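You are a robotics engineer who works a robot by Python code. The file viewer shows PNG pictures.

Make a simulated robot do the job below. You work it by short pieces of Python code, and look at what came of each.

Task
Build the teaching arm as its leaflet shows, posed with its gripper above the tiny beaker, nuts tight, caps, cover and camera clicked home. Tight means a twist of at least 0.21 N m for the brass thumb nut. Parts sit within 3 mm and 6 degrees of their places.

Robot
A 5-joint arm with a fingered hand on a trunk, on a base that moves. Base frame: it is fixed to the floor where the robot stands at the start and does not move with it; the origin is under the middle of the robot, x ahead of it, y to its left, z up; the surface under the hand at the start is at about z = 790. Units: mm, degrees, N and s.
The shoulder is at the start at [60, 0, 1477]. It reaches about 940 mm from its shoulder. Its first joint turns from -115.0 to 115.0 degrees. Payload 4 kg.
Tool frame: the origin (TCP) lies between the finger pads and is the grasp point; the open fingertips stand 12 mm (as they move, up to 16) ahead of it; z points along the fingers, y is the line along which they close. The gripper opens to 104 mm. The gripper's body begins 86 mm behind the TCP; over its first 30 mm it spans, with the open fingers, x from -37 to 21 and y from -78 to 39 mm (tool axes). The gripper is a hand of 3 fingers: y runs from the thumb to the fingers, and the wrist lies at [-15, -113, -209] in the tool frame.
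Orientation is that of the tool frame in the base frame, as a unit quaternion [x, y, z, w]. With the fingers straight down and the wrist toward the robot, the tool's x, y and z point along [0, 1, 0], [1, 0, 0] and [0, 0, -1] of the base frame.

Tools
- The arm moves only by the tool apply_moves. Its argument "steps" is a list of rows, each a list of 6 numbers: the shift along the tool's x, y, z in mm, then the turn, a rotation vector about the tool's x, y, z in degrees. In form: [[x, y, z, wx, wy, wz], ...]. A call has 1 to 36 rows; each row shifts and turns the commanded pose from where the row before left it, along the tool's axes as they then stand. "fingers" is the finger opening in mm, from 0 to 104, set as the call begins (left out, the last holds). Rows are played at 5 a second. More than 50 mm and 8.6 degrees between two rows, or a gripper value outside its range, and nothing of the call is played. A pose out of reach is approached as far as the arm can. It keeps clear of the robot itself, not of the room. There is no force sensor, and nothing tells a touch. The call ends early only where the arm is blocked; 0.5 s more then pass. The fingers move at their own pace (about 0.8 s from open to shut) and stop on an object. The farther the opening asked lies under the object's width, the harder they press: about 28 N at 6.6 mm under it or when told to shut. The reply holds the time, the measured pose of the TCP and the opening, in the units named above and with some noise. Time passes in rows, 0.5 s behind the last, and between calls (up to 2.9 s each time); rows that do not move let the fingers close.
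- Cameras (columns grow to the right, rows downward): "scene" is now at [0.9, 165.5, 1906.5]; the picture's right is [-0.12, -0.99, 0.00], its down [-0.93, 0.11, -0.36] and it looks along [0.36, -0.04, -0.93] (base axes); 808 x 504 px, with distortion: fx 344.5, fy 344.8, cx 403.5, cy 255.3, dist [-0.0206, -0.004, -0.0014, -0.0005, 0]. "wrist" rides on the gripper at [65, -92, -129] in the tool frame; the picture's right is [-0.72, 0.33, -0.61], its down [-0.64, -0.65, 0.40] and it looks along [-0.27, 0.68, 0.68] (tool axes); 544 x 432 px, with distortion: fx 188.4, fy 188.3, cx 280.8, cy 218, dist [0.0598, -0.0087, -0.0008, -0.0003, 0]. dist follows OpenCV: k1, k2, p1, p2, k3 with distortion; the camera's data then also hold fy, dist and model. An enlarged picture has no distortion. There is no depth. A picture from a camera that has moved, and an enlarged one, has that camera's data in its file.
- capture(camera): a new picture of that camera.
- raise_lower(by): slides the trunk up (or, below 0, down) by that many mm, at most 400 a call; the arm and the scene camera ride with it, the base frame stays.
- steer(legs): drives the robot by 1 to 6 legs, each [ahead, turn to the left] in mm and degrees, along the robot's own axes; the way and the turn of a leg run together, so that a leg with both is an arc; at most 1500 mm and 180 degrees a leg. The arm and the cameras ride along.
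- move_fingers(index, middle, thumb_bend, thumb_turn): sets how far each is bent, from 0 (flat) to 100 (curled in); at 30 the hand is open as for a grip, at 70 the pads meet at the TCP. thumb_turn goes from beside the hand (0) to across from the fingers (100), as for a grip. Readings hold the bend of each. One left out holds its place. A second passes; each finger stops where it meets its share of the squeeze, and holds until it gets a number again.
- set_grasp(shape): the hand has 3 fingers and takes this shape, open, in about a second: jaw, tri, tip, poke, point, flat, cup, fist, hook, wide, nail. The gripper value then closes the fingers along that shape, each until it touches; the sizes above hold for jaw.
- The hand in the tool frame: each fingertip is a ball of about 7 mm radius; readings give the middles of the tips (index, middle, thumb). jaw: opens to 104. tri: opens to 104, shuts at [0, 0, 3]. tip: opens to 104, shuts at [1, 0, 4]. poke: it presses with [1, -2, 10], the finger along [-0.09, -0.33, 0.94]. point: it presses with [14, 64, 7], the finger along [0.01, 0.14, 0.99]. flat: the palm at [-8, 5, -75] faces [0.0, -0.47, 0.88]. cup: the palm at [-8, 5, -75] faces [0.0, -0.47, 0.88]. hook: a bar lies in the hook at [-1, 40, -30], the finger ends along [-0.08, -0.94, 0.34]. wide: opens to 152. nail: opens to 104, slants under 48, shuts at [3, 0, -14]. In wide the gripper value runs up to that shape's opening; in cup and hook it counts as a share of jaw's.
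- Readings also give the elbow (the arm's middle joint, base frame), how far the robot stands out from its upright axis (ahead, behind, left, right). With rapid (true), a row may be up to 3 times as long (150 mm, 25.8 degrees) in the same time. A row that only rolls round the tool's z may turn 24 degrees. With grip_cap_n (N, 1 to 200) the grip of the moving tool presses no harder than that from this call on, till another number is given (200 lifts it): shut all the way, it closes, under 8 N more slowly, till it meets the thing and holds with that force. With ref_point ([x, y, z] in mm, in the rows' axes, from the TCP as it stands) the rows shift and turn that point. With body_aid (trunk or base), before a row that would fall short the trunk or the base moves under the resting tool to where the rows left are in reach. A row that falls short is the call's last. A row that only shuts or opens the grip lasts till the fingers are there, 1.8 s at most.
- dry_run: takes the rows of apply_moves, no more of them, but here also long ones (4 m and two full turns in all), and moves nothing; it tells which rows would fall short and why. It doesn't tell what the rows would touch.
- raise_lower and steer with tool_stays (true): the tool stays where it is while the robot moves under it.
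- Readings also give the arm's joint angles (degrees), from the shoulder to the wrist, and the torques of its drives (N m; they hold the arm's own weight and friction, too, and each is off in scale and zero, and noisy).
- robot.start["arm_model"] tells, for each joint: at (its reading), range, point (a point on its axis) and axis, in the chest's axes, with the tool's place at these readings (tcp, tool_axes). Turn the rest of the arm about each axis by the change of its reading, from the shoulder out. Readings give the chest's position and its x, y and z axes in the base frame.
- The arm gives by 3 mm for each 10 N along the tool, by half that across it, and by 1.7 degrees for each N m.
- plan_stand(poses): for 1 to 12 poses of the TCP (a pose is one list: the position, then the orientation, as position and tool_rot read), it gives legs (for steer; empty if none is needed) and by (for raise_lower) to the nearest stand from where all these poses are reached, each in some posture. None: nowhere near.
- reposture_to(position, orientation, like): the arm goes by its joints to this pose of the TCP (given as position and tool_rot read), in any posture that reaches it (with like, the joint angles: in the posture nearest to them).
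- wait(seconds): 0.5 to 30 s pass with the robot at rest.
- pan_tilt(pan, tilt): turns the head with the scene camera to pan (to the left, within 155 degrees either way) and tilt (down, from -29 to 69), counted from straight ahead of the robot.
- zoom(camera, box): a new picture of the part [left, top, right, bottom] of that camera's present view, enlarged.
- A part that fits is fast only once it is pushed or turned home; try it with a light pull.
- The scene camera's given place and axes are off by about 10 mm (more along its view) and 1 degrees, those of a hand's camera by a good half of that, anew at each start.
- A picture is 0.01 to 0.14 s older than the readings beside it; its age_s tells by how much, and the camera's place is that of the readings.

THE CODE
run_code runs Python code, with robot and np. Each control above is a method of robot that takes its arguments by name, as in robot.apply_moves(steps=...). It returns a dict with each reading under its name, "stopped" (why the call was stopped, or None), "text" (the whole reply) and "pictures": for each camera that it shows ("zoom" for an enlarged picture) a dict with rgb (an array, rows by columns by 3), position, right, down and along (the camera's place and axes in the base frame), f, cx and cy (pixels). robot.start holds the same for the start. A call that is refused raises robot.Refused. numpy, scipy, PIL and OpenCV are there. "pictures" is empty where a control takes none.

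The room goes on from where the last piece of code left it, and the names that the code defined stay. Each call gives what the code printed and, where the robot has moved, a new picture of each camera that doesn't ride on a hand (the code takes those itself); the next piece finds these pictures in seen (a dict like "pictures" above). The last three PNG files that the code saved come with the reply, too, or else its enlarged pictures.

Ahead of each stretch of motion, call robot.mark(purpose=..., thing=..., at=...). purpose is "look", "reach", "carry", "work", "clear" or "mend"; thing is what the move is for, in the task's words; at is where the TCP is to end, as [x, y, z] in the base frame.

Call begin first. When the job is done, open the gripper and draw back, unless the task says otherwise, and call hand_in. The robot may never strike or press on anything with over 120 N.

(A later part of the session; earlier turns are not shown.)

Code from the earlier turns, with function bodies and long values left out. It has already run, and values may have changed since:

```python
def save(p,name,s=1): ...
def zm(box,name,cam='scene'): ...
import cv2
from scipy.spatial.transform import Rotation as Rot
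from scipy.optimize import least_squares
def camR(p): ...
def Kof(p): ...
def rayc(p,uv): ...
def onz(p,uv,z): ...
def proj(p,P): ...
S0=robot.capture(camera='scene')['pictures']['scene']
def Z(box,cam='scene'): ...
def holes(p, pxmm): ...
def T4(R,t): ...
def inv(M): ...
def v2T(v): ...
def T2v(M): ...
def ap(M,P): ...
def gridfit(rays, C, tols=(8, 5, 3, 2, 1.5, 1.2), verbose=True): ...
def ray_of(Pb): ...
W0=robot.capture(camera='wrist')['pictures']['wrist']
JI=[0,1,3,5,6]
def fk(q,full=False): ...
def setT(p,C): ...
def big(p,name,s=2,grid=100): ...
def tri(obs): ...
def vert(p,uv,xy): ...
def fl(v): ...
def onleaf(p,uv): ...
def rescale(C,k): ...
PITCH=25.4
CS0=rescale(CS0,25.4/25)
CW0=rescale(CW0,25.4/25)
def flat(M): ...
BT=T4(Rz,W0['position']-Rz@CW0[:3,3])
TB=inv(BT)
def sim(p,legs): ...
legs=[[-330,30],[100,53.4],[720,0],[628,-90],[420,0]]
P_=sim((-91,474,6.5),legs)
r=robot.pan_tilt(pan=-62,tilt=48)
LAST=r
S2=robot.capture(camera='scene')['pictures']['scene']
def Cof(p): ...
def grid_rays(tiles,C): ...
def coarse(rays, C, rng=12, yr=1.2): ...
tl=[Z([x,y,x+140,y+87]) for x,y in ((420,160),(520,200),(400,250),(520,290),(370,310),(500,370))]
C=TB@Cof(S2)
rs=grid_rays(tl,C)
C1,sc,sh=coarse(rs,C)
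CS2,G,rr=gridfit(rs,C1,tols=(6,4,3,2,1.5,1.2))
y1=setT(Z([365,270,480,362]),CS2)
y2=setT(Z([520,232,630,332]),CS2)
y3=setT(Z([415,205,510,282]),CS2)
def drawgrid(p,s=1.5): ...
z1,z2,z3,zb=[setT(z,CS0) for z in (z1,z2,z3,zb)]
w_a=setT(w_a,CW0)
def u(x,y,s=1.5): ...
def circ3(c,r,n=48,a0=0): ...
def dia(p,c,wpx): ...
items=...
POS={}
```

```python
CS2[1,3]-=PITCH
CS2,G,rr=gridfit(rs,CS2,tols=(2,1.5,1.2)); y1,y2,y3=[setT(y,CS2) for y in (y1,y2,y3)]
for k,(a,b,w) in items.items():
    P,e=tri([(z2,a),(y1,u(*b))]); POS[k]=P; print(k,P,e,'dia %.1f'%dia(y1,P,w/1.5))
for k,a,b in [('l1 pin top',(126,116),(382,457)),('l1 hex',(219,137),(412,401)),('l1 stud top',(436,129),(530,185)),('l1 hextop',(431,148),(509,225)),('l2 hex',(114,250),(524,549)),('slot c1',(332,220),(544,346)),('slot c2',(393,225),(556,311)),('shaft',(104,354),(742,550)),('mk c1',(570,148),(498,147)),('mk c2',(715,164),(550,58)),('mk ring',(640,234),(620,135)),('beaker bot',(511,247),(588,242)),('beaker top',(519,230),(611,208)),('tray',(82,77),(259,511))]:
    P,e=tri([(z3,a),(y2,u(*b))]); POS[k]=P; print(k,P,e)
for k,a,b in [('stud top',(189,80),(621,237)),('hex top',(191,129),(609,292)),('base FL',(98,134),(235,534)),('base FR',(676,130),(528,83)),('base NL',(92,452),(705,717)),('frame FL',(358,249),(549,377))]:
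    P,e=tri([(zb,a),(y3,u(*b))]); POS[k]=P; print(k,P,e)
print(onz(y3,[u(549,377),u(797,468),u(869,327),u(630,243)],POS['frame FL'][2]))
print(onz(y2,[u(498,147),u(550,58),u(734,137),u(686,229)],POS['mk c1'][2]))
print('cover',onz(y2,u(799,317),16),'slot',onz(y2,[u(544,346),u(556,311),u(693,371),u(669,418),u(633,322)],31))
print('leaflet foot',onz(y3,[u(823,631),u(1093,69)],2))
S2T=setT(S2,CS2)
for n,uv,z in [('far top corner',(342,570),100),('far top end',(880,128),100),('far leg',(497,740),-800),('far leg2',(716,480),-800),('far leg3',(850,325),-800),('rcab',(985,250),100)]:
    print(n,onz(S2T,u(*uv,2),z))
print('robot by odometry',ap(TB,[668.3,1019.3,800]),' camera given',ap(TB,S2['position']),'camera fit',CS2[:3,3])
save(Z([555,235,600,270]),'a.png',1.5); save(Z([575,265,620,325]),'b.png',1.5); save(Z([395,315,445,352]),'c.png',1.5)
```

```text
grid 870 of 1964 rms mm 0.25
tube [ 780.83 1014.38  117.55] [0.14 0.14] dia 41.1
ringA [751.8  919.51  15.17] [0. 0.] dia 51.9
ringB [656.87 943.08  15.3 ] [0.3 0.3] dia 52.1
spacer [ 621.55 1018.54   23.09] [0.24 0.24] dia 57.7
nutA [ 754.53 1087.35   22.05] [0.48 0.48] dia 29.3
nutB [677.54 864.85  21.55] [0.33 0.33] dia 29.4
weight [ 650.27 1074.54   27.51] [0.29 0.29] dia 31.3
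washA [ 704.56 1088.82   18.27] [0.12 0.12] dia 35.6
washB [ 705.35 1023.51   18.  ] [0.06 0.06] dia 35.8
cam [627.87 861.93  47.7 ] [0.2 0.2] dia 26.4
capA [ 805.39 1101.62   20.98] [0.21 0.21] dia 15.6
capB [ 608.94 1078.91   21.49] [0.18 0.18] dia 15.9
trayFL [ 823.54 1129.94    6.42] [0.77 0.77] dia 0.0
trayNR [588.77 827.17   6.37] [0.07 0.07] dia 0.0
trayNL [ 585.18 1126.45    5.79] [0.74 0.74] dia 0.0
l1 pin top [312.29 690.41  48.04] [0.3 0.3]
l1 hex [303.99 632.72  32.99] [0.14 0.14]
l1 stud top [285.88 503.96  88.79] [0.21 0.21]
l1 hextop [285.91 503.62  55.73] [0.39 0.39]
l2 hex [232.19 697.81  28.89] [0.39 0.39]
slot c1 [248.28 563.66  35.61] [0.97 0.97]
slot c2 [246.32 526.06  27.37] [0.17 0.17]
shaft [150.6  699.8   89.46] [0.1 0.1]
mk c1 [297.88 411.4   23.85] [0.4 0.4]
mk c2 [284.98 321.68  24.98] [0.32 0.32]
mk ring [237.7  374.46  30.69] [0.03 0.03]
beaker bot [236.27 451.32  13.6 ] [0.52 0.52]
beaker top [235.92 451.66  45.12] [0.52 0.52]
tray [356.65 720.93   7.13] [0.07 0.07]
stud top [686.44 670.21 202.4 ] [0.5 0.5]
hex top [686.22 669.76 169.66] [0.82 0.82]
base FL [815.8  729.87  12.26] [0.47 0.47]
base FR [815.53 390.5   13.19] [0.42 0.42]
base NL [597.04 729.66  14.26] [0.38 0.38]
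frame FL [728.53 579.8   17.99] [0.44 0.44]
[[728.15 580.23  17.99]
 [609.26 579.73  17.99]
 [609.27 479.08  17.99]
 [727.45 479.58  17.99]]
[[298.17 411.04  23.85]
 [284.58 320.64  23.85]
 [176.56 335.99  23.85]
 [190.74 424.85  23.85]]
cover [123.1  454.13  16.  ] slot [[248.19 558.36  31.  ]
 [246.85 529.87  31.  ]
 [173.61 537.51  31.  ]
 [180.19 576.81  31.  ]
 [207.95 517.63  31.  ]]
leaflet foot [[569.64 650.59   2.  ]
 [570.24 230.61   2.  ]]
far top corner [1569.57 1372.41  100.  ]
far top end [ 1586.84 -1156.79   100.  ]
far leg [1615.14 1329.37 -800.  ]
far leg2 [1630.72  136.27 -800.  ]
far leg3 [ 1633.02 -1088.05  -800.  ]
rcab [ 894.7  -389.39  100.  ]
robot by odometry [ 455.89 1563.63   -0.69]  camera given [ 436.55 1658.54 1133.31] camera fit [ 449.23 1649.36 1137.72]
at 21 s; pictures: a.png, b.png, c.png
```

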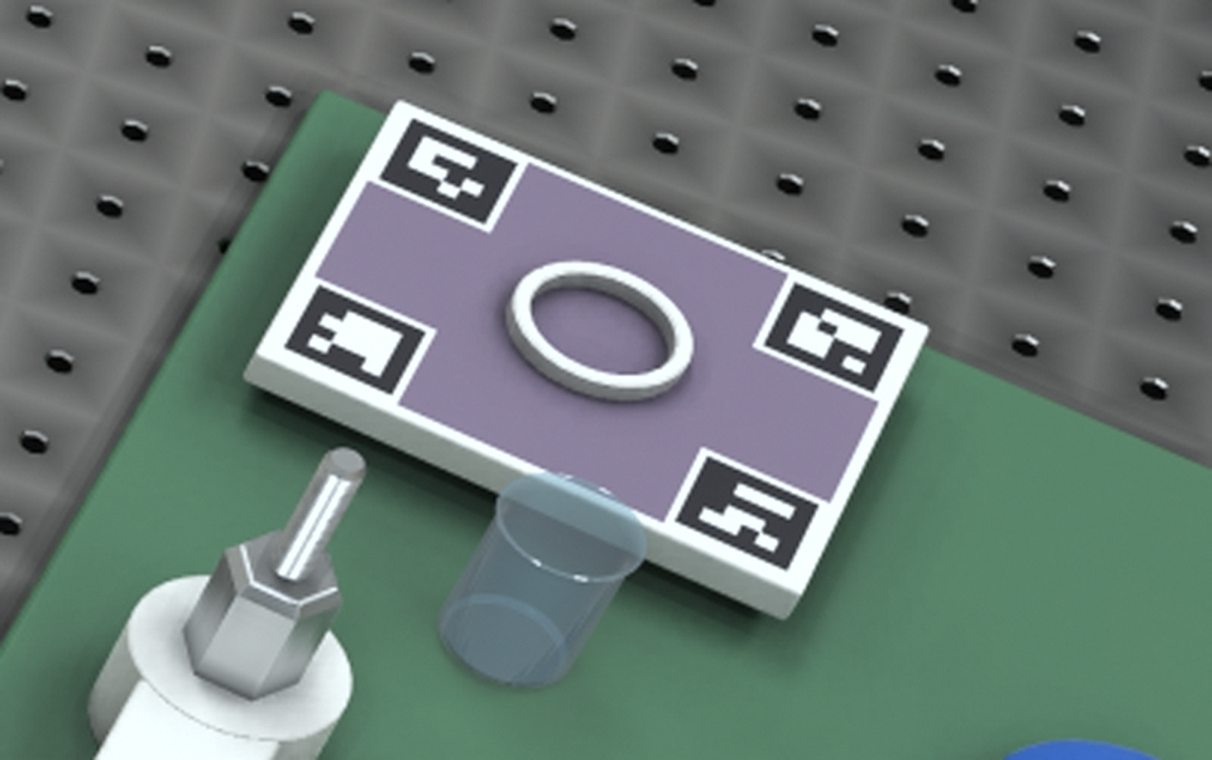

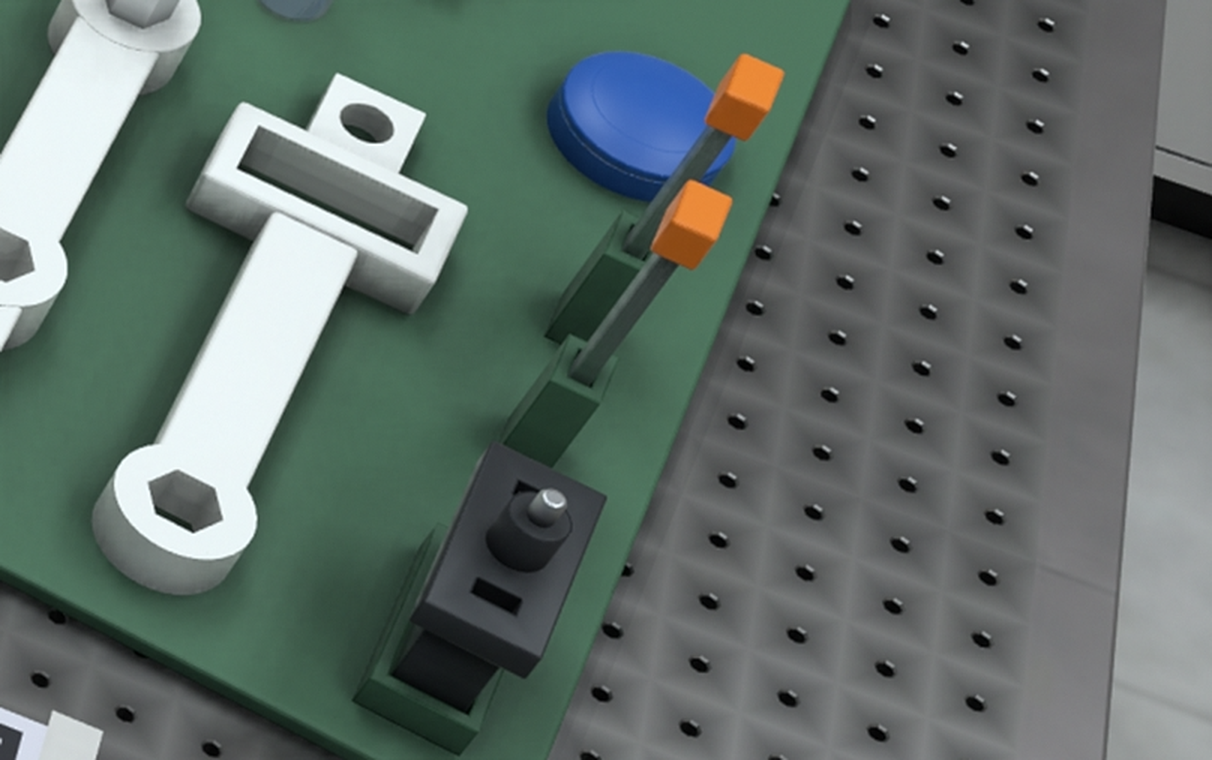

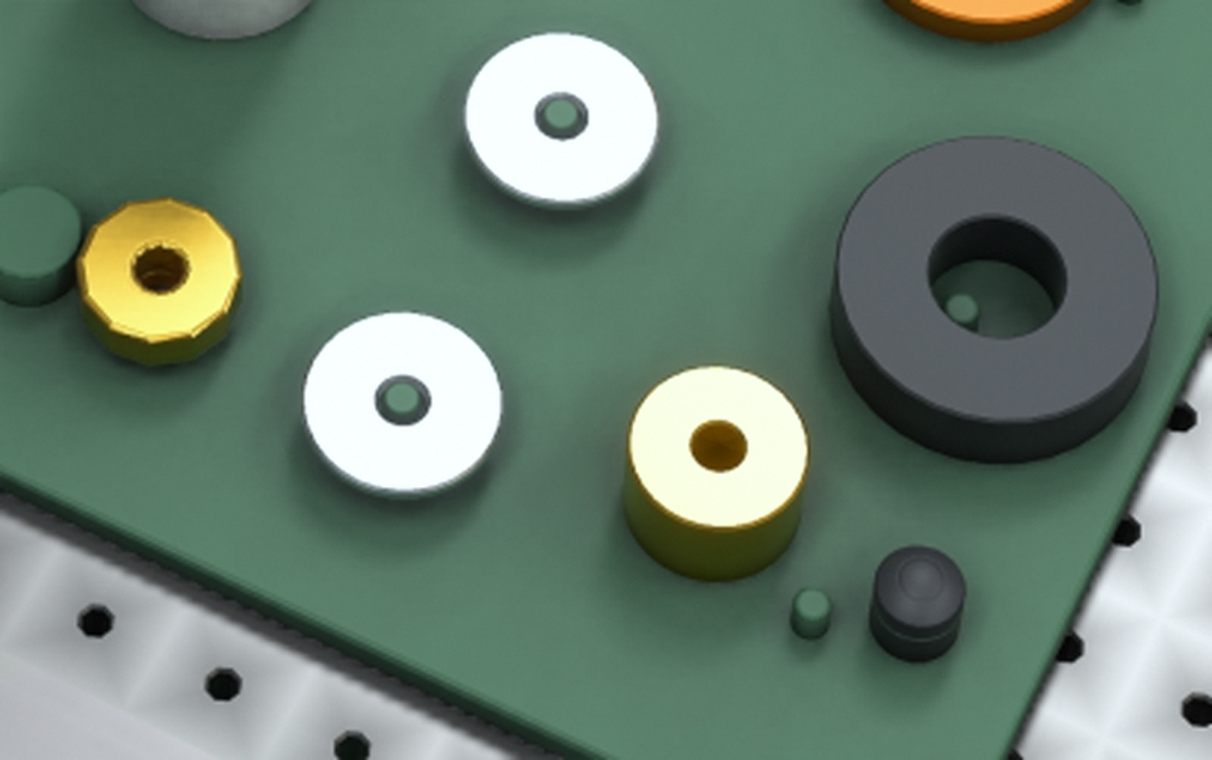

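```python
legs=[[385,0],[550,-90.3],[290,0]]
P_=sim((465,1556,0.3),legs); print(P_)
robot.mark(purpose='reach',thing='far side of the table, for the base plate and the parts',at=ap(BT,[P_[-1,0]+285,P_[-1,1]-118,228]).round().tolist())
r=robot.steer(legs=legs); LAST=r; print(r['text'],r['stopped'])
S3=robot.capture(camera='scene')['pictures']['scene']; save(S3,'a.png',2)
W3=robot.capture(camera='wrist')['pictures']['wrist']; save(W3,'b.png',2)
```

```text
[[ 849.99 1558.02    0.3 ]
 [1200.8  1209.04  -90.  ]
 [1200.8   919.04  -90.  ]]
clock: 29.0
position: [1586.6, 137.4, 1028.7]
tool_rot: [-0.498, 0.723, -0.386, 0.285]
finger_gap: 103.4
shape: jaw
bend: [30.0, 30.0, 30.0, 97.0]
fingertips: [[5.5, 58.0, 3.3], [-10.9, 58.6, 3.8], [0.0, -58.7, 1.8]]
joint angles: [97.9, 142.8, 0.0, 141.8, 0.0, -84.2, 4.6]
joint torques: [0.32, -1.07, -0.12, 7.55, -0.09, 0.37, -0.09]
elbow: [1145.2, 281.2, 1187.7]
trunk travel left (down, up): [-990.0, 0.0]
robot x, y, heading: [1322.9, 292.0, -97.6]
stands out: [286.0, 286.0, 328.0, 326.0]
chest position: [1322.2, 294.3, 1477.4]
chest axes: [[-0.1346, -0.9909, 0.0005], [0.9909, -0.1346, 0.0], [0.0001, 0.0004, 1.0]]
head pan, tilt: [-62.0, 48.0]
cut short: leg 2 None
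at 29 s; pictures: scene, a.png, b.png
```

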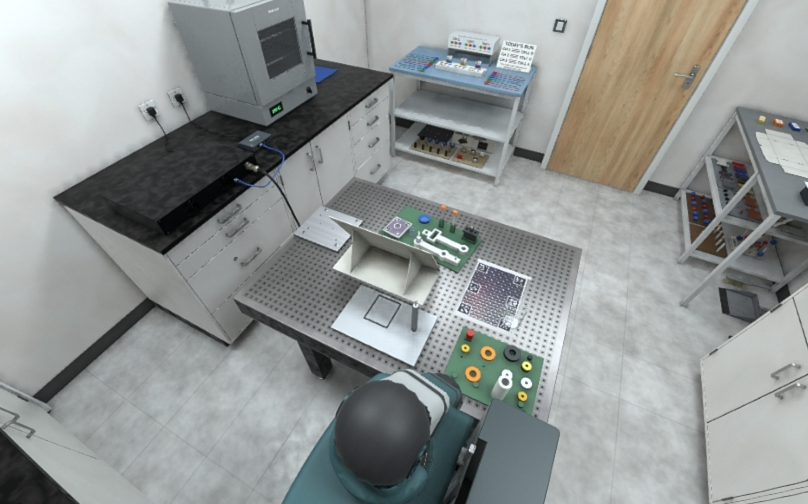

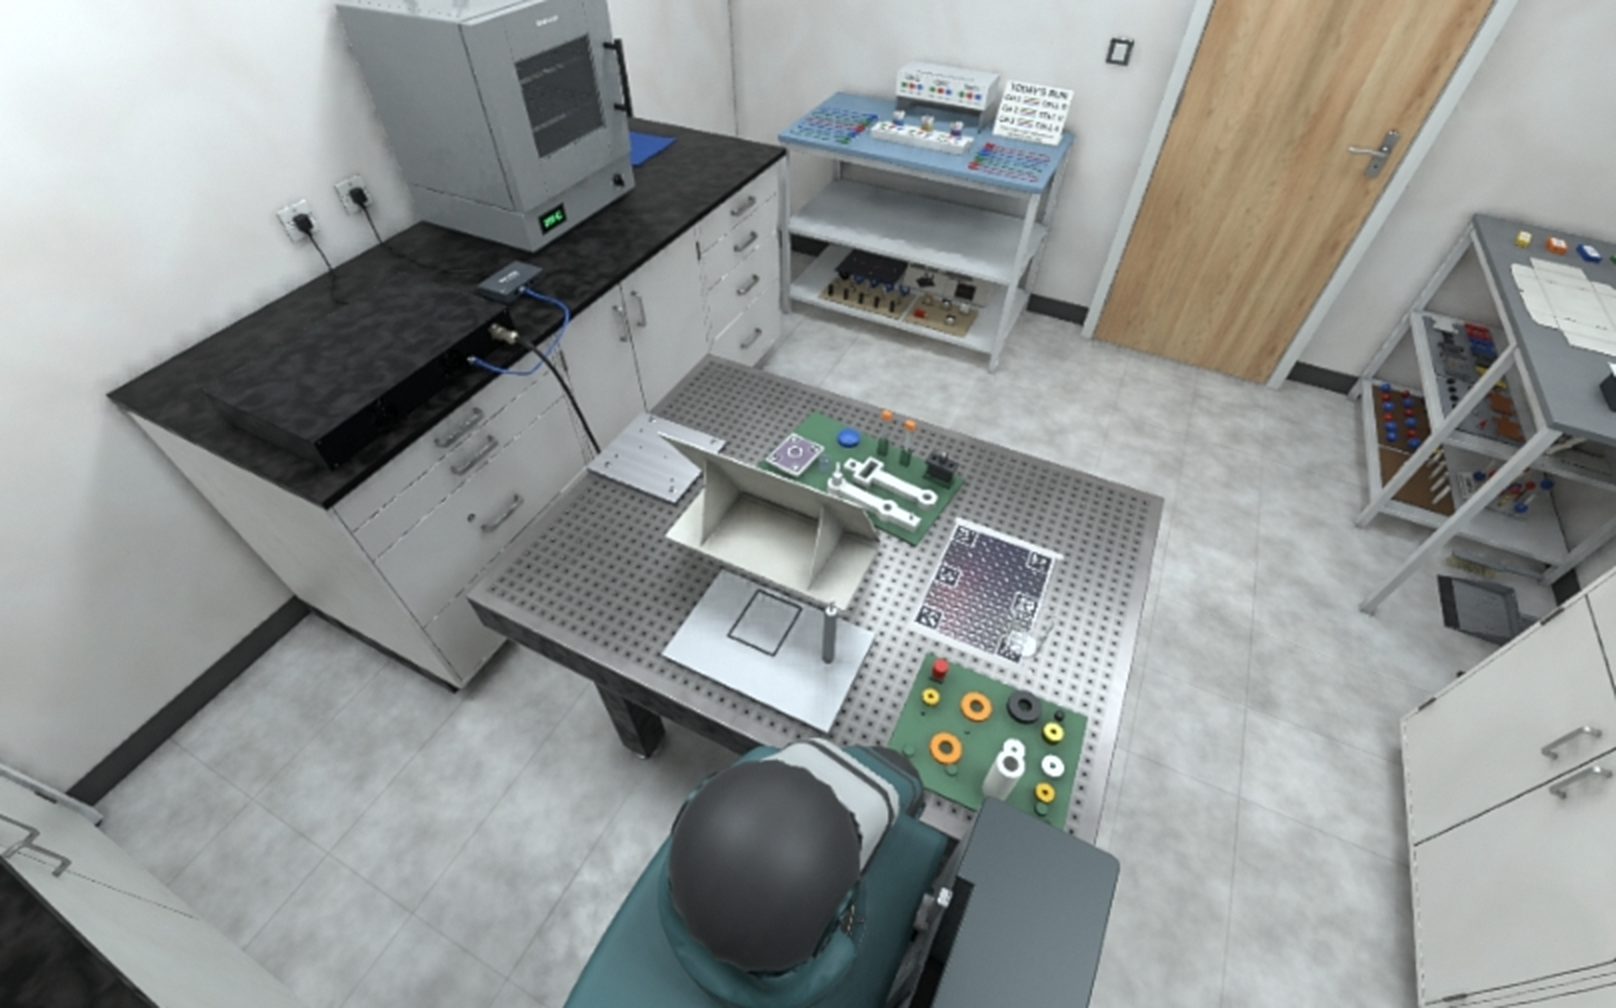

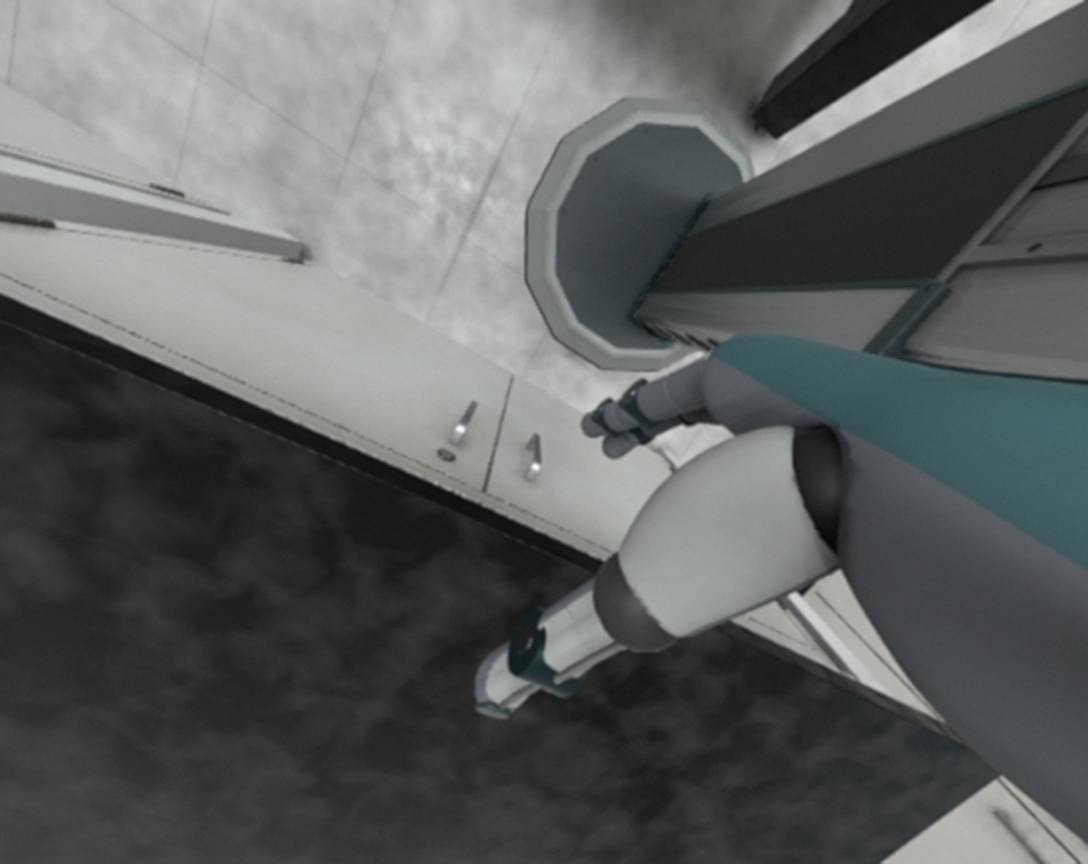

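```python
def Tpose(r): return T4(Rot.from_quat(r['tool_rot']).as_matrix(),r['position'])
def Tchest(r):
    U,_,Vt=np.linalg.svd(np.array(r['chest axes']).T); return T4(U@Vt,r['chest position'])
print(list(LAST.keys()))
def edgecheck(rays,C):
    # count of blobs that lie on the lattice just outside the grid's bounds, per side
    d=rays@C[:3,:3].T; P=C[:3,3]+d*((0-C[2,3])/d[:,2])[:,None]; ij=np.round(P[:,:2]/PITCH); ok=(np.linalg.norm(P[:,:2]-ij*PITCH,axis=1)<1.0)&(d[:,2]<0); ij=ij[ok]
    return {n:(int((ij[:,a]==v).sum()),int((ij[:,a]==w).sum())) for n,a,v,w in (('near',0,0,-1),('far',0,33,34),('right',1,0,-1),('left',1,45,46))}
def scene_tiles(p,Cg,pts=((700,250),(750,780),(400,850),(150,900),(150,250),(450,1100),(800,1100))):
    out=[]
    for x,y in pts:
        c=proj(setT(p,Cg),[x,y,0])
        if ((np.array([x,y,0])-Cg[:3,3])@Cg[:3,2])<0 or not(0<c[0]<808 and 0<c[1]<504): continue
        x0=np.clip(c[0]-70,0,668); y0=np.clip(c[1]-43,0,417); out.append(Z([x0,y0,x0+140,y0+87]))
    return out
TB2=CS2@inv(Cof(S2))
C=TB2@Cof(S3); tl=scene_tiles(S3,C); rs=grid_rays(tl,C); C1,sc,sh=coarse(rs,C); print(sc,sh)
CS3,G,rr=gridfit(rs,C1,tols=(6,4,3,2,1.5,1.2)); print(CS3,edgecheck(rs,CS3))
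TB3=CS3@inv(Cof(S3)); S3T=setT(S3,CS3)
print('robot',(TB3@Tchest(LAST))[:3,3],np.degrees(flat(TB3@Tchest(LAST))))
for T_ in (CS0@inv(Cof(S0)),TB2,TB3): print(T_[:3,3],Rot.from_matrix(T_[:3,:3]).as_euler('xyz',degrees=True))
lg=setT(Z([285,325,365,392]),CS3); save(lg,'a.png')
x1=setT(Z([380,195,490,275]),CS3); save(x1,'b.png',1.5)
x2=setT(Z([325,280,445,370]),CS3); x3=setT(Z([435,320,550,420]),CS3); save(x3,'c.png',1.5)
W3T=setT(W3,TB3@Cof(W3)); print(onz(W3T,[u(755,118,2),u(778,138,2)],-800))
```

```text
['stopped', 'text', 'clock', 'position', 'tool_rot', 'finger_gap', 'shape', 'bend', 'fingertips', 'joint angles', 'joint torques', 'elbow', 'trunk travel left (down, up)', 'robot x, y, heading', 'stands out', 'chest position', 'chest axes', 'head pan, tilt', 'cut short', 'pictures']
0.6664670890516389 [9.65 8.71]
grid 957 of 2072 rms mm 0.21
[[  -0.44    0.67   -0.6  1282.52]
 [   0.9     0.34   -0.29  908.43]
 [   0.01   -0.67   -0.75 1137.64]
 [   0.      0.      0.      1.  ]] {'near': (44, 0), 'far': (26, 0), 'right': (19, 0), 'left': (35, 0)}
robot [1188.06  898.33  681.05] -91.7302432242501
[-106.76  458.03 -794.93] [-0.48  0.24  6.21]
[-113.02  466.83 -787.5 ] [-0.04  0.69  6.02]
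[ -98.47  483.79 -798.99] [0.64 0.02 6.01]
[[ 750.48 1037.29 -800.  ]
 [ 750.04 1117.85 -800.  ]]
at 29 s; pictures: a.png, b.png, c.png
```

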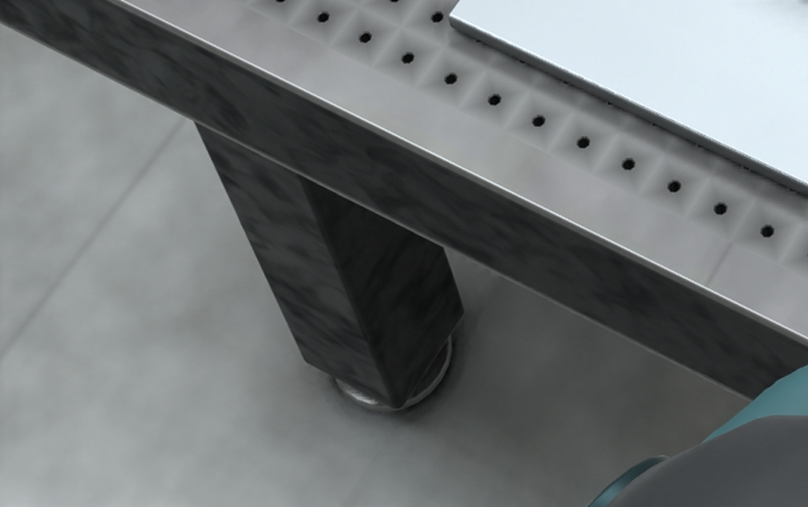

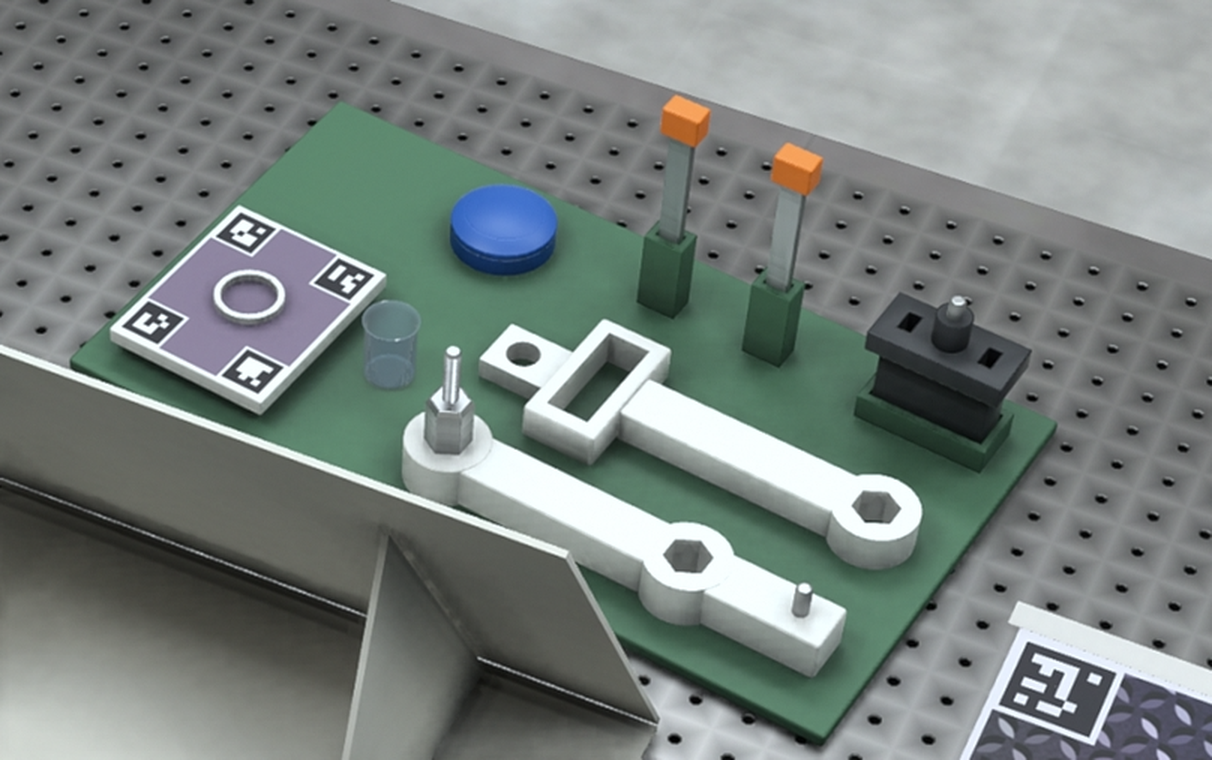

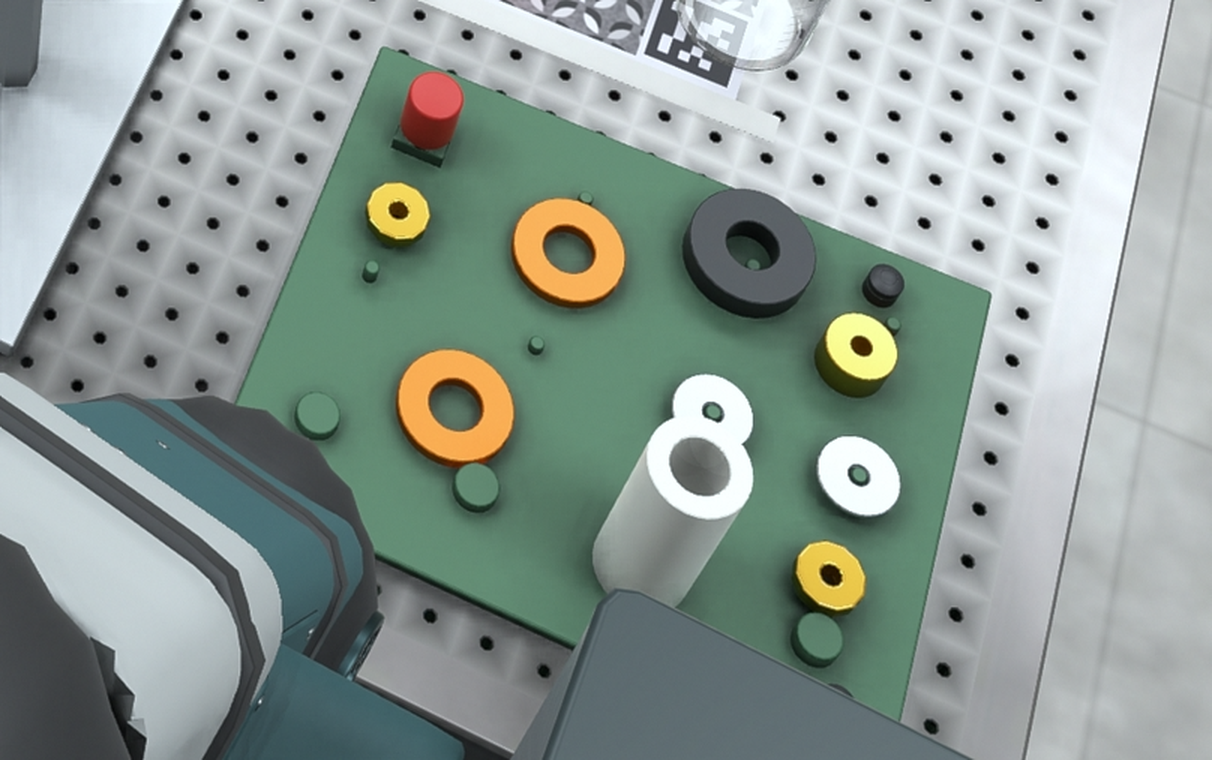

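```python
print('leg',onz(lg,[(402,407),(304,362),(463,315)],-770),onz(lg,(393,372),-795))
def show(k,obs):
    P,e=tri(obs); POS[k]=P; print(k,P,e); return P
show('pin1 top',[(x1,u(686,108)),(y2,u(866,295))]); show('pin2 top',[(x1,u(798,156)),(y2,u(833,371))])
show('cover top',[(x1,u(504,217)),(y2,u(802,316))])
show('shaft',[(x1,u(958,301)),(y2,u(742,550)),(z3,(104,354)),(w_a,u(407,458,2))])
show('servo c NR',[(x1,u(899,291)),(y2,u(776,546)),(w_a,u(588,438,2))])
show('servo c FR',[(x1,u(866,330)),(y2,u(709,517)),(w_a,u(480,313,2))])
show('servo c FL',[(x1,u(1003,390)),(y2,u(661,608)),(w_a,u(294,541,2))])
show('servo c NL',[(x1,u(1031,349)),(y2,u(738,641)),(w_a,u(408,650,2))])
show('slot FL',[(x1,u(593,438)),(y2,u(527,362))])
show('slot FR',[(x1,u(524,408)),(y2,u(556,311))])
show('slot NR',[(x1,u(604,319)),(y2,u(693,371))])
show('cam hole',[(x1,u(523,354)),(y2,u(633,322))])
show('l2 hex',[(x1,u(877,507)),(y2,u(524,549)),(z3,(114,250)),(w_a,u(195,280,2))])
show('l1 hex',[(x1,u(688,556)),(y2,u(412,401)),(z3,(219,137))])
show('l1 stud top',[(x1,u(453,352)),(y2,u(530,185)),(z3,(436,129))])
show('l1 pin top',[(x1,u(804,589)),(y2,u(382,457)),(z3,(126,116))])
show('mk c1',[(x1,u(260,403)),(y2,u(498,147)),(z3,(570,148))])
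show('mk c2',[(x1,u(110,326)),(y2,u(550,58)),(z3,(715,164))])
show('mk c3',[(x1,u(237,206)),(y2,u(734,137))])
show('mk c4',[(x1,u(386,274)),(y2,u(686,229))])
show('mk ring',[(x1,u(249,293)),(y2,u(620,135)),(z3,(640,234))])
show('beaker top',[(x1,u(391,320)),(y2,u(611,208)),(z3,(519,230))])
for k,a in dict(tube=(699,465),ringA=(455,405),ringB=(569,249),spacer=(752,243),nutA=(830,574),nutB=(398,209),weight=(861,345),washA=(858,474),washB=(712,411),cam=(437,95),capB=(885,279)).items():
    show(k,[(x3,u(*a)),(z2,items[k][0]),(y1,u(*items[k][1]))])
save(x2,'a.png',1.5)
save(Z([390,205,420,240]),'b.png',1.5)
```

```text
leg [[ 782.17  189.42 -770.  ]
 [ 786.55  102.89 -770.  ]
 [ 701.78  189.78 -770.  ]] [ 756.1   158.05 -795.  ]
pin1 top [130.3  551.62 136.28] [0.44 0.44]
pin2 top [139.31 611.16 136.68] [0.25 0.25]
cover top [124.19 461.97  25.16] [0.28 0.28]
shaft [150.41 700.04  90.59] [0.68 0.72 0.32 0.39]
servo c NR [128.51 667.65  65.33] [0.18 0.75 0.62]
servo c FR [161.03 663.27  64.81] [0.75 0.91 0.47]
servo c FL [172.12 732.47  65.69] [1.57 2.02 1.4 ]
servo c NL [137.76 735.52  65.6 ] [1.01 1.22 0.87]
slot FL [251.46 565.38  25.88] [3.16 3.16]
slot FR [246.17 526.34  27.63] [0.1 0.1]
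slot NR [173.65 536.91  29.73] [0.55 0.55]
cam hole [206.17 508.49  21.52] [0.45 0.45]
l2 hex [232.32 698.34  29.06] [0.79 0.56 0.63 0.19]
l1 hex [304.03 632.83  32.92] [0.22 0.22 0.14]
l1 stud top [285.7  504.11  89.3 ] [0.3  0.42 0.21]
l1 pin top [312.36 690.38  47.85] [0.11 0.34 0.29]
mk c1 [297.67 411.43  24.47] [0.57 0.6  0.47]
mk c2 [284.69 322.27  25.89] [0.39 0.53 0.52]
mk c3 [176.84 337.09  24.61] [0.15 0.15]
mk c4 [191.16 427.59  26.88] [0.45 0.45]
mk ring [237.62 374.68  31.  ] [0.15 0.15 0.16]
beaker top [236.06 451.21  44.61] [0.37 0.69 0.5 ]
tube [ 780.46 1014.4   118.  ] [0.28 0.19 0.39]
ringA [751.75 919.53  15.24] [0.04 0.03 0.04]
ringB [656.65 943.22  15.69] [0.23 0.44 0.28]
spacer [ 620.87 1018.65   24.23] [0.62 0.59 0.69]
nutA [ 754.37 1087.21   22.21] [0.28 0.48 0.54]
nutB [677.06 865.04  22.29] [0.39 0.53 0.49]
weight [ 649.83 1074.69   28.26] [0.42 0.58 0.39]
washA [ 704.22 1088.71   18.72] [0.36 0.17 0.4 ]
washB [ 704.94 1023.52   18.58] [0.34 0.19 0.42]
cam [627.4  862.49  48.55] [0.73 0.69 0.49]
capB [ 608.83 1078.82   21.62] [0.19 0.19 0.25]
at 29 s; pictures: a.png, b.png
```

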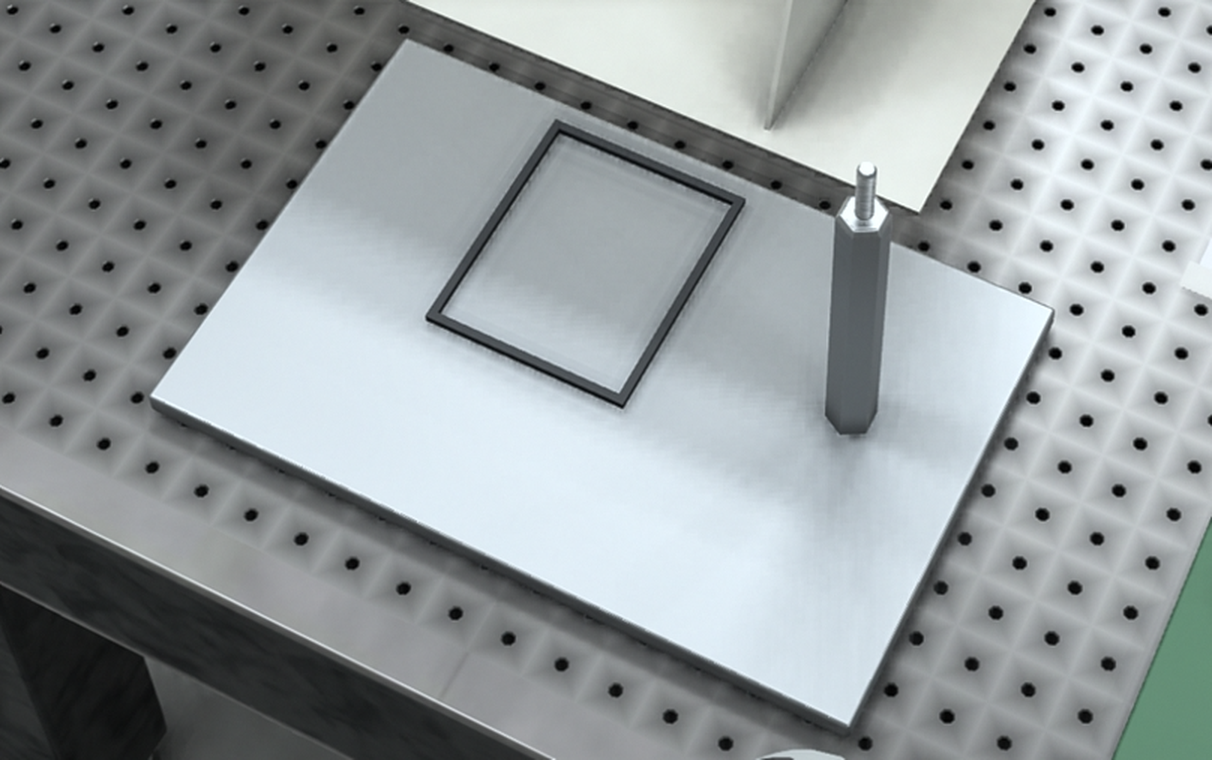

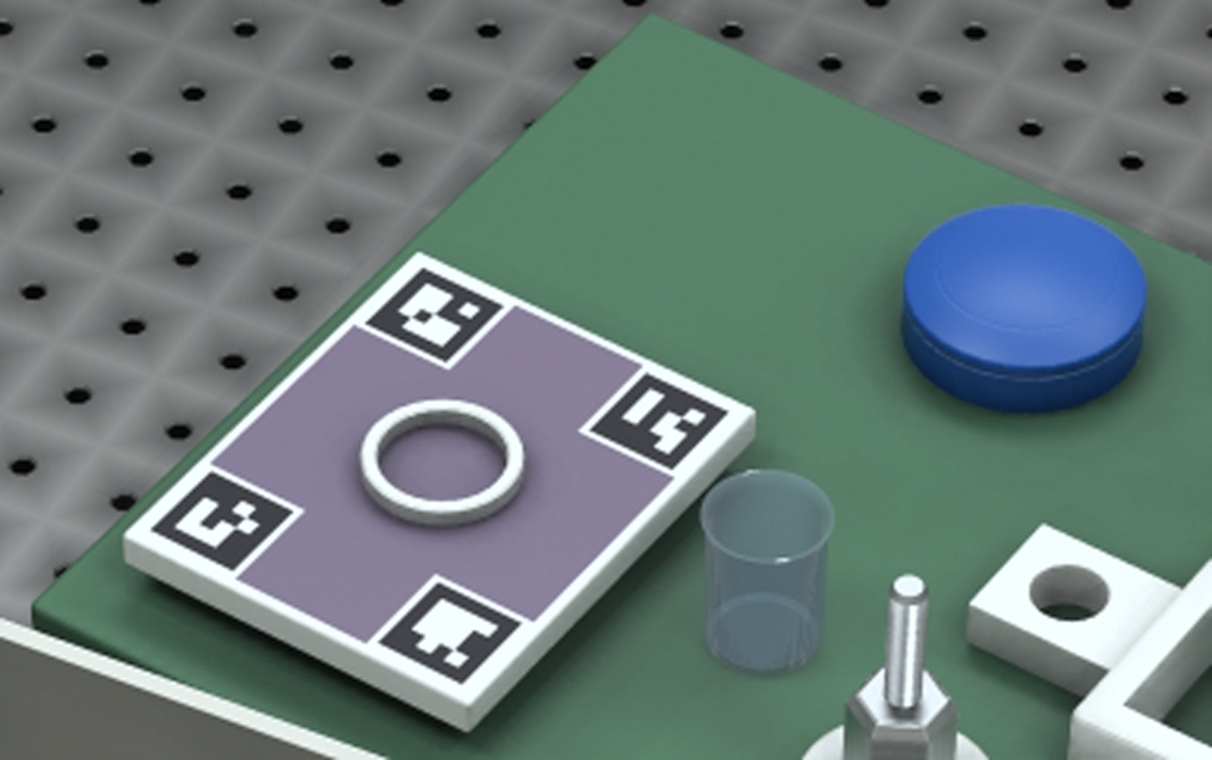

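```python
show('fr o FL',[(x2,u(623,404)),(y3,u(549,377))]); show('fr o NL',[(x2,u(745,200)),(y3,u(797,467))]); show('fr o NR',[(x2,u(556,120)),(y3,u(869,327))])
show('stud top',[(x2,u(867,168)),(y3,u(621,237)),(zb,(189,80))])
show('base FL',[(x2,u(848,725)),(y3,u(235,534)),(zb,(98,134))]); show('base NR',[(x2,u(406,39)),(y3,u(950,226))]); show('base FR',[(x2,u(151,397)),(y3,u(528,83)),(zb,(676,130))])
print(onz(x2,[u(623,404),u(745,200),u(556,120),u(426,317)],16),onz(x2,[u(619,395),u(733,204),u(561,130),u(439,314)],16))
OBS=[('scene',Cof(S0),CS0,0),('wrist',Cof(W0),CW0,0),('scene',Cof(S2),CS2,1),('scene',Cof(S3),CS3,2)]
STAND=2
def planar(x,y,z,a): return T4(Rot.from_euler('z',a).as_matrix(),[x,y,z])
CAL={}
def calibrate(verbose=True):
    ids=sorted(set(o[3] for o in OBS)); n=len(ids)
    def un(v): return v2T(v[:6]),v2T(v[6:12]),{s:planar(v[14+3*i],v[15+3*i],v[12],v[16+3*i]) for i,s in enumerate(ids)},v[13]
    def f(v,raw=False):
        Es,Ew,TBs,k=un(v); out=[]
        for cam,Cg,Cf,s in OBS:
            e=T2v(inv(rescale(Cf,1+k))@TBs[s]@Cg@(Es if cam=='scene' else Ew))
            out.append(np.r_[np.degrees(e[:3]),e[3:]] if raw else np.r_[e[:3]/np.radians(0.12),e[3:]/(0.7 if cam=='wrist' else 1.5)])
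        if raw: return np.array(out)
        return np.r_[np.concatenate(out),v[:3]/np.radians(1),v[3:6]/10,v[6:9]/np.radians(.6),v[9:12]/6,v[13]/0.0005]
    v=np.r_[np.zeros(12),-800,0,np.concatenate([[-91,474,np.radians(6.3)]]*n)]
    s=least_squares(f,v,x_scale=[.01]*3+[5]*3+[.01]*3+[5]*3+[5,.01]+[5,5,.01]*n,loss='soft_l1',f_scale=2)
    CAL['scene'],CAL['wrist'],CAL['TB'],CAL['k']=un(s.x); CAL['res']=f(s.x,True)
    if verbose: print('Es',np.degrees(s.x[:3]),s.x[3:6],'Ew',np.degrees(s.x[6:9]),s.x[9:12],'z %.1f k %.4f'%(s.x[12],s.x[13]),'\nres',CAL['res'][-4:])
calibrate(); TB=CAL['TB'][STAND]
def robotT(r=None):
    M=TB@Tchest(r or LAST); return np.array([M[0,3],M[1,3],np.degrees(flat(M))])
print(robotT(),[ (T2v(t)[3:5],np.degrees(flat(t))) for t in CAL['TB'].values()])
# ---- arm model: c = (azimuth, wrist radius, wrist height, pitch of the roll axis, roll), chest frame
A_T=np.array([0,0.6018,0.7986]); W_T=np.array([-15.1,-113.5,-209.3]); SH=np.array([60.,0,0])
def Rz_(a): return Rot.from_euler('z',a,degrees=True).as_matrix()
def Ry_(a): return Rot.from_euler('y',a,degrees=True).as_matrix()
def Rx_(a): return Rot.from_euler('x',a,degrees=True).as_matrix()
R_UP=np.array([[0,-0.7986,0.6018],[1,0,0],[0,0.6018,0.7986]]); U_,_,V_=np.linalg.svd(R_UP); R_UP=U_@V_
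def c2T(c):
    R=Rz_(c[0])@Ry_(c[3])@Rz_(c[4])@R_UP; W=SH+Rz_(c[0])@np.array([c[1],0,c[2]]); return T4(R,W-R@W_T)
def c2q(c):
    d=np.hypot(c[1],c[2]); l1,l2=341.5,356.65
    if d>=l1+l2: return np.array([-c[0],np.nan,np.nan,np.nan,c[4]])
    a=np.degrees(np.arctan2(c[1],c[2]))%360; s=np.degrees(np.arccos((l1*l1+d*d-l2*l2)/(2*l1*d))); e=180-np.degrees(np.arccos((l1*l1+l2*l2-d*d)/(2*l1*l2)))
    q2=a-s-6.285; q4=e+12.29; return np.array([-c[0],q2,q4,c[3]-q2-q4,c[4]])
def q2c(q):
    M,pts=fk(q,True); w=Rz_(q[0])@(pts[3]-SH); return np.array([-q[0],w[0],w[2],q[1]+q[2]+q[3],q[4]])
def qnow(r=None): return np.array((r or LAST)['joint angles'])[JI]
cn=q2c(qnow()); print(cn,c2q(cn),qnow(),T2v(inv(c2T(cn))@inv(Tchest(LAST))@Tpose(LAST)))
def rows_of(Ts):
    out=[]
    for A,B in zip(Ts[:-1],Ts[1:]):
        v=T2v(inv(A)@B); out.append([float(x) for x in np.r_[v[3:],np.degrees(v[:3])]])
    return out
def dense(cs,blend=0.35,n=40):
    cs=[np.array(c,float) for c in cs]; pts=[cs[0]]
    def L(a,b):
        v=T2v(inv(c2T(a))@c2T(b)); return max(np.linalg.norm(v[3:]),np.degrees(np.linalg.norm(v[:3]))*5,1e-6)
    prev=cs[0]
    for i in range(1,len(cs)-1):
        la,lb=L(cs[i-1],cs[i]),L(cs[i],cs[i+1]); d=blend*min(la,lb)
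        a=cs[i]+(cs[i-1]-cs[i])*d/la; b=cs[i]+(cs[i+1]-cs[i])*d/lb
        pts+=[prev+(a-prev)*t for t in np.linspace(0,1,n)[1:]]
        pts+=[(1-t)**2*a+2*t*(1-t)*cs[i]+t*t*b for t in np.linspace(0,1,n)[1:]]; prev=b
    pts+=[prev+(cs[-1]-prev)*t for t in np.linspace(0,1,n)[1:]]
    return np.array(pts)
def sample(D,step=42,end=None,start=None,rstep=7.5):
    Ts=[c2T(c) for c in D]; ds=[]
    for A,B in zip(Ts[:-1],Ts[1:]):
        v=T2v(inv(A)@B); ds.append(max(np.linalg.norm(v[3:]),np.degrees(np.linalg.norm(v[:3]))*step/rstep)+1e-9)
    s=np.r_[0,np.cumsum(ds)]; Lt=s[-1]; end=end or step*0.4; start=start or step*0.5
    x=np.linspace(0,Lt,400); acc=step*0.35
    v=np.minimum(step,np.minimum(np.sqrt(start**2+2*acc*x),np.sqrt(end**2+2*acc*(Lt-x))))
    t=np.r_[0,np.cumsum(np.diff(x)/((v[1:]+v[:-1])/2))]; n=max(1,int(np.ceil(t[-1])))
    ss=np.interp(np.linspace(0,t[-1],n+1),t,x)
    return np.array([np.interp(ss,s,D[:,k]) for k in range(5)]).T
way=[cn,[-96,-60,-285,175,3],[-88,90,-275,150,0],[-40,330,-170,143,0],[23,430,-110,143,0]]
cs=sample(dense(way,0.5)); 
for c in cs: print(c,c2q(c),ap(TB@Tchest(LAST),c2T(c)[:3,3]))
rows=rows_of([c2T(c) for c in cs]); print(len(rows))
print(robot.dry_run(steps=rows[:36])['text'])
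```

```text
fr o FL [728.08 580.34  18.16] [0.06 0.06]
fr o NL [609.48 580.61  19.09] [0.35 0.35]
fr o NR [609.29 481.13  19.41] [0.47 0.47]
stud top [686.1  670.43 202.85] [0.27 0.54 0.61]
base FL [814.98 729.87  13.27] [0.81 0.98 0.48]
base NR [597.4  391.71  14.64] [0.19 0.19]
base FR [815.15 391.37  13.57] [1.   0.1  1.02]
[[726.97 579.66  16.  ]
 [607.93 579.99  16.  ]
 [607.65 480.21  16.  ]
 [727.62 480.29  16.  ]] [[723.82 576.    16.  ]
 [612.38 576.02  16.  ]
 [611.61 485.09  16.  ]
 [723.68 484.7   16.  ]]
Es [-0.2   0.47 -0.36] [ 0.71  0.92 -3.57] Ew [-0.03  0.14 -0.82] [-4.56 -3.46  0.38] z -798.8 k -0.0000 
res [[-0.02  0.05 -0.05 -0.01 -0.54 -0.5 ]
 [ 0.   -0.01  0.03  0.06  0.05 -0.01]
 [ 0.02 -0.04  0.04 -0.    0.28  0.31]
 [ 0.   -0.02  0.01 -0.    0.23  0.26]]
[1186.35  891.15  -91.68] [(array([-98.46, 475.38]), np.float64(6.066867422308975)), (array([-87.14, 467.67]), np.float64(6.064090100401956)), (array([-97.45, 459.07]), np.float64(6.0529640372520666))]
[ -97.9  -177.1  -239.58  200.4     4.6 ] [ 97.9  142.78 141.82 -84.21   4.6 ] [ 97.9 142.8 141.8 -84.2   4.6] [-0.    0.    0.    2.5   1.41 -1.73]
[ -97.9  -177.1  -239.58  200.4     4.6 ] [ 97.9  142.78 141.82 -84.21   4.6 ] [1468.56  764.89  230.26]
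[ -97.67 -163.12 -245.01  197.37    4.41] [ 97.67 139.6  142.48 -84.71   4.41] [1444.04  770.21  219.12]
[ -97.35 -143.07 -252.78  193.02    4.14] [ 97.35 135.06 143.18 -85.22   4.14] [1408.33  777.58  204.19]
[ -97.01 -122.24 -260.86  188.5     3.85] [ 97.01 130.42 143.61 -85.53   3.85] [1370.63  784.87  190.01]
[ -96.61 -101.11 -268.38  183.99    3.55] [ 96.61 125.82 143.84 -85.67   3.55] [1332.22  791.99  177.81]
[ -96.04  -79.19 -274.21  179.53    3.22] [ 96.04 121.15 144.09 -85.7    3.22] [1292.94  799.04  168.74]
[ -95.29  -56.54 -278.3   175.14    2.84] [ 95.29 116.38 144.35 -85.58   2.84] [1252.98  805.63  162.84]
[ -94.36  -33.23 -280.61  170.83    2.43] [ 94.36 111.5  144.6  -85.28   2.43] [1212.55  811.31  160.1 ]
[ -93.26   -9.35 -281.15  166.61    1.98] [ 93.26 106.52 144.83 -84.74   1.98] [1171.86  815.67  160.42]
[ -92.     14.99 -280.    162.5     1.5 ] [ 92.   101.46 144.99 -83.95   1.5 ] [1131.15  818.33  163.62]
[ -90.32   40.22 -277.46  158.61    1.04] [ 90.32  96.27 145.   -82.66   1.04] [1090.61  818.48  169.2 ]
[ -87.82   66.95 -272.98  155.16    0.65] [ 87.82  90.82 144.87 -80.53   0.65] [1050.74  814.29  177.27]
[ -84.46   94.96 -266.39  152.24    0.35] [ 84.46  85.15 144.56 -77.47   0.35] [1012.53  804.02  187.53]
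[ -80.26  123.72 -257.73  149.95    0.14] [ 80.26  79.44 144.   -73.5    0.14] [977.69 786.35 199.49]
[ -75.36  152.35 -247.29  148.34    0.02] [ 75.36  73.91 143.18 -68.75   0.02] [948.34 761.1  212.47]
[ -69.99  180.03 -235.61  147.37    0.  ] [ 69.99  68.78 142.08 -63.49   0.  ] [926.14 729.49 225.77]
[ -64.7   206.48 -224.04  146.6     0.  ] [ 64.7   64.33 140.6  -58.33   0.  ] [909.69 694.33 238.68]
[ -59.57  231.51 -213.04  145.88    0.  ] [ 59.57  60.63 138.77 -53.52   0.  ] [898.7  656.93 250.98]
[ -54.47  254.68 -202.73  145.24    0.  ] [ 54.47  57.64 136.76 -49.16   0.  ] [894.07 617.96 262.48]
[ -49.4   275.91 -193.13  144.67    0.  ] [ 49.4   55.26 134.65 -45.25   0.  ] [895.85 578.51 273.14]
[ -44.39  295.17 -184.26  144.19    0.  ] [ 44.39  53.4  132.55 -41.75   0.  ] [903.89 539.63 282.93]
[ -39.41  312.45 -176.13  143.79    0.  ] [ 39.41  51.94 130.51 -38.66   0.  ] [917.87 502.25 291.86]
[ -34.48  327.77 -168.72  143.47    0.  ] [ 34.48  50.8  128.59 -35.92   0.  ] [937.4  467.23 299.9 ]
[ -29.58  341.11 -162.04  143.23    0.  ] [ 29.58  49.92 126.84 -33.52   0.  ] [961.96 435.31 307.06]
[ -24.72  352.45 -156.1   143.08    0.  ] [ 24.72  49.22 125.3  -31.44   0.  ] [991.01 407.21 313.32]
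[ -19.89  361.8  -150.89  143.01    0.  ] [ 19.89  48.66 124.01 -29.67   0.  ] [1023.88  383.48  318.68]
[ -15.09  369.54 -146.27  143.      0.  ] [ 15.09  48.19 122.93 -28.12   0.  ] [1059.66  364.16  323.31]
[ -10.36  377.05 -141.77  143.      0.  ] [ 10.36  47.78 121.85 -26.63   0.  ] [1097.03  348.11  327.83]
[  -5.69  384.46 -137.33  143.      0.  ] [  5.69  47.41 120.76 -25.17   0.  ] [1135.63  335.25  332.27]
[  -1.1   391.75 -132.95  143.      0.  ] [  1.1   47.09 119.65 -23.74   0.  ] [1175.16  325.64  336.65]
[   3.44  398.95 -128.63  143.      0.  ] [ -3.44  46.81 118.53 -22.34   0.  ] [1215.36  319.28  340.97]
[   7.91  406.05 -124.37  143.      0.  ] [ -7.91  46.57 117.4  -20.96   0.  ] [1255.94  316.19  345.23]
[  12.32  413.06 -120.17  143.      0.  ] [-12.32  46.37 116.25 -19.62   0.  ] [1296.65  316.32  349.43]
[  16.68  419.97 -116.02  143.      0.  ] [-16.68  46.2  115.09 -18.29   0.  ] [1337.23  319.65  353.58]
[  20.56  426.13 -112.32  143.      0.  ] [-20.56  46.08 114.04 -17.12   0.  ] [1373.48  325.32  357.27]
[  23.  430. -110.  143.    0.] [-23.    46.01 113.37 -16.39   0.  ] [1396.22  330.21  359.59]
35
every row is in reach
fingertips at the last pose, as now bent (base frame): [[1490.0, -341.0, 1154.0], [1474.0, -346.0, 1153.0], [1454.0, -230.0, 1155.0]]
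at 29 s; pictures: scene
```

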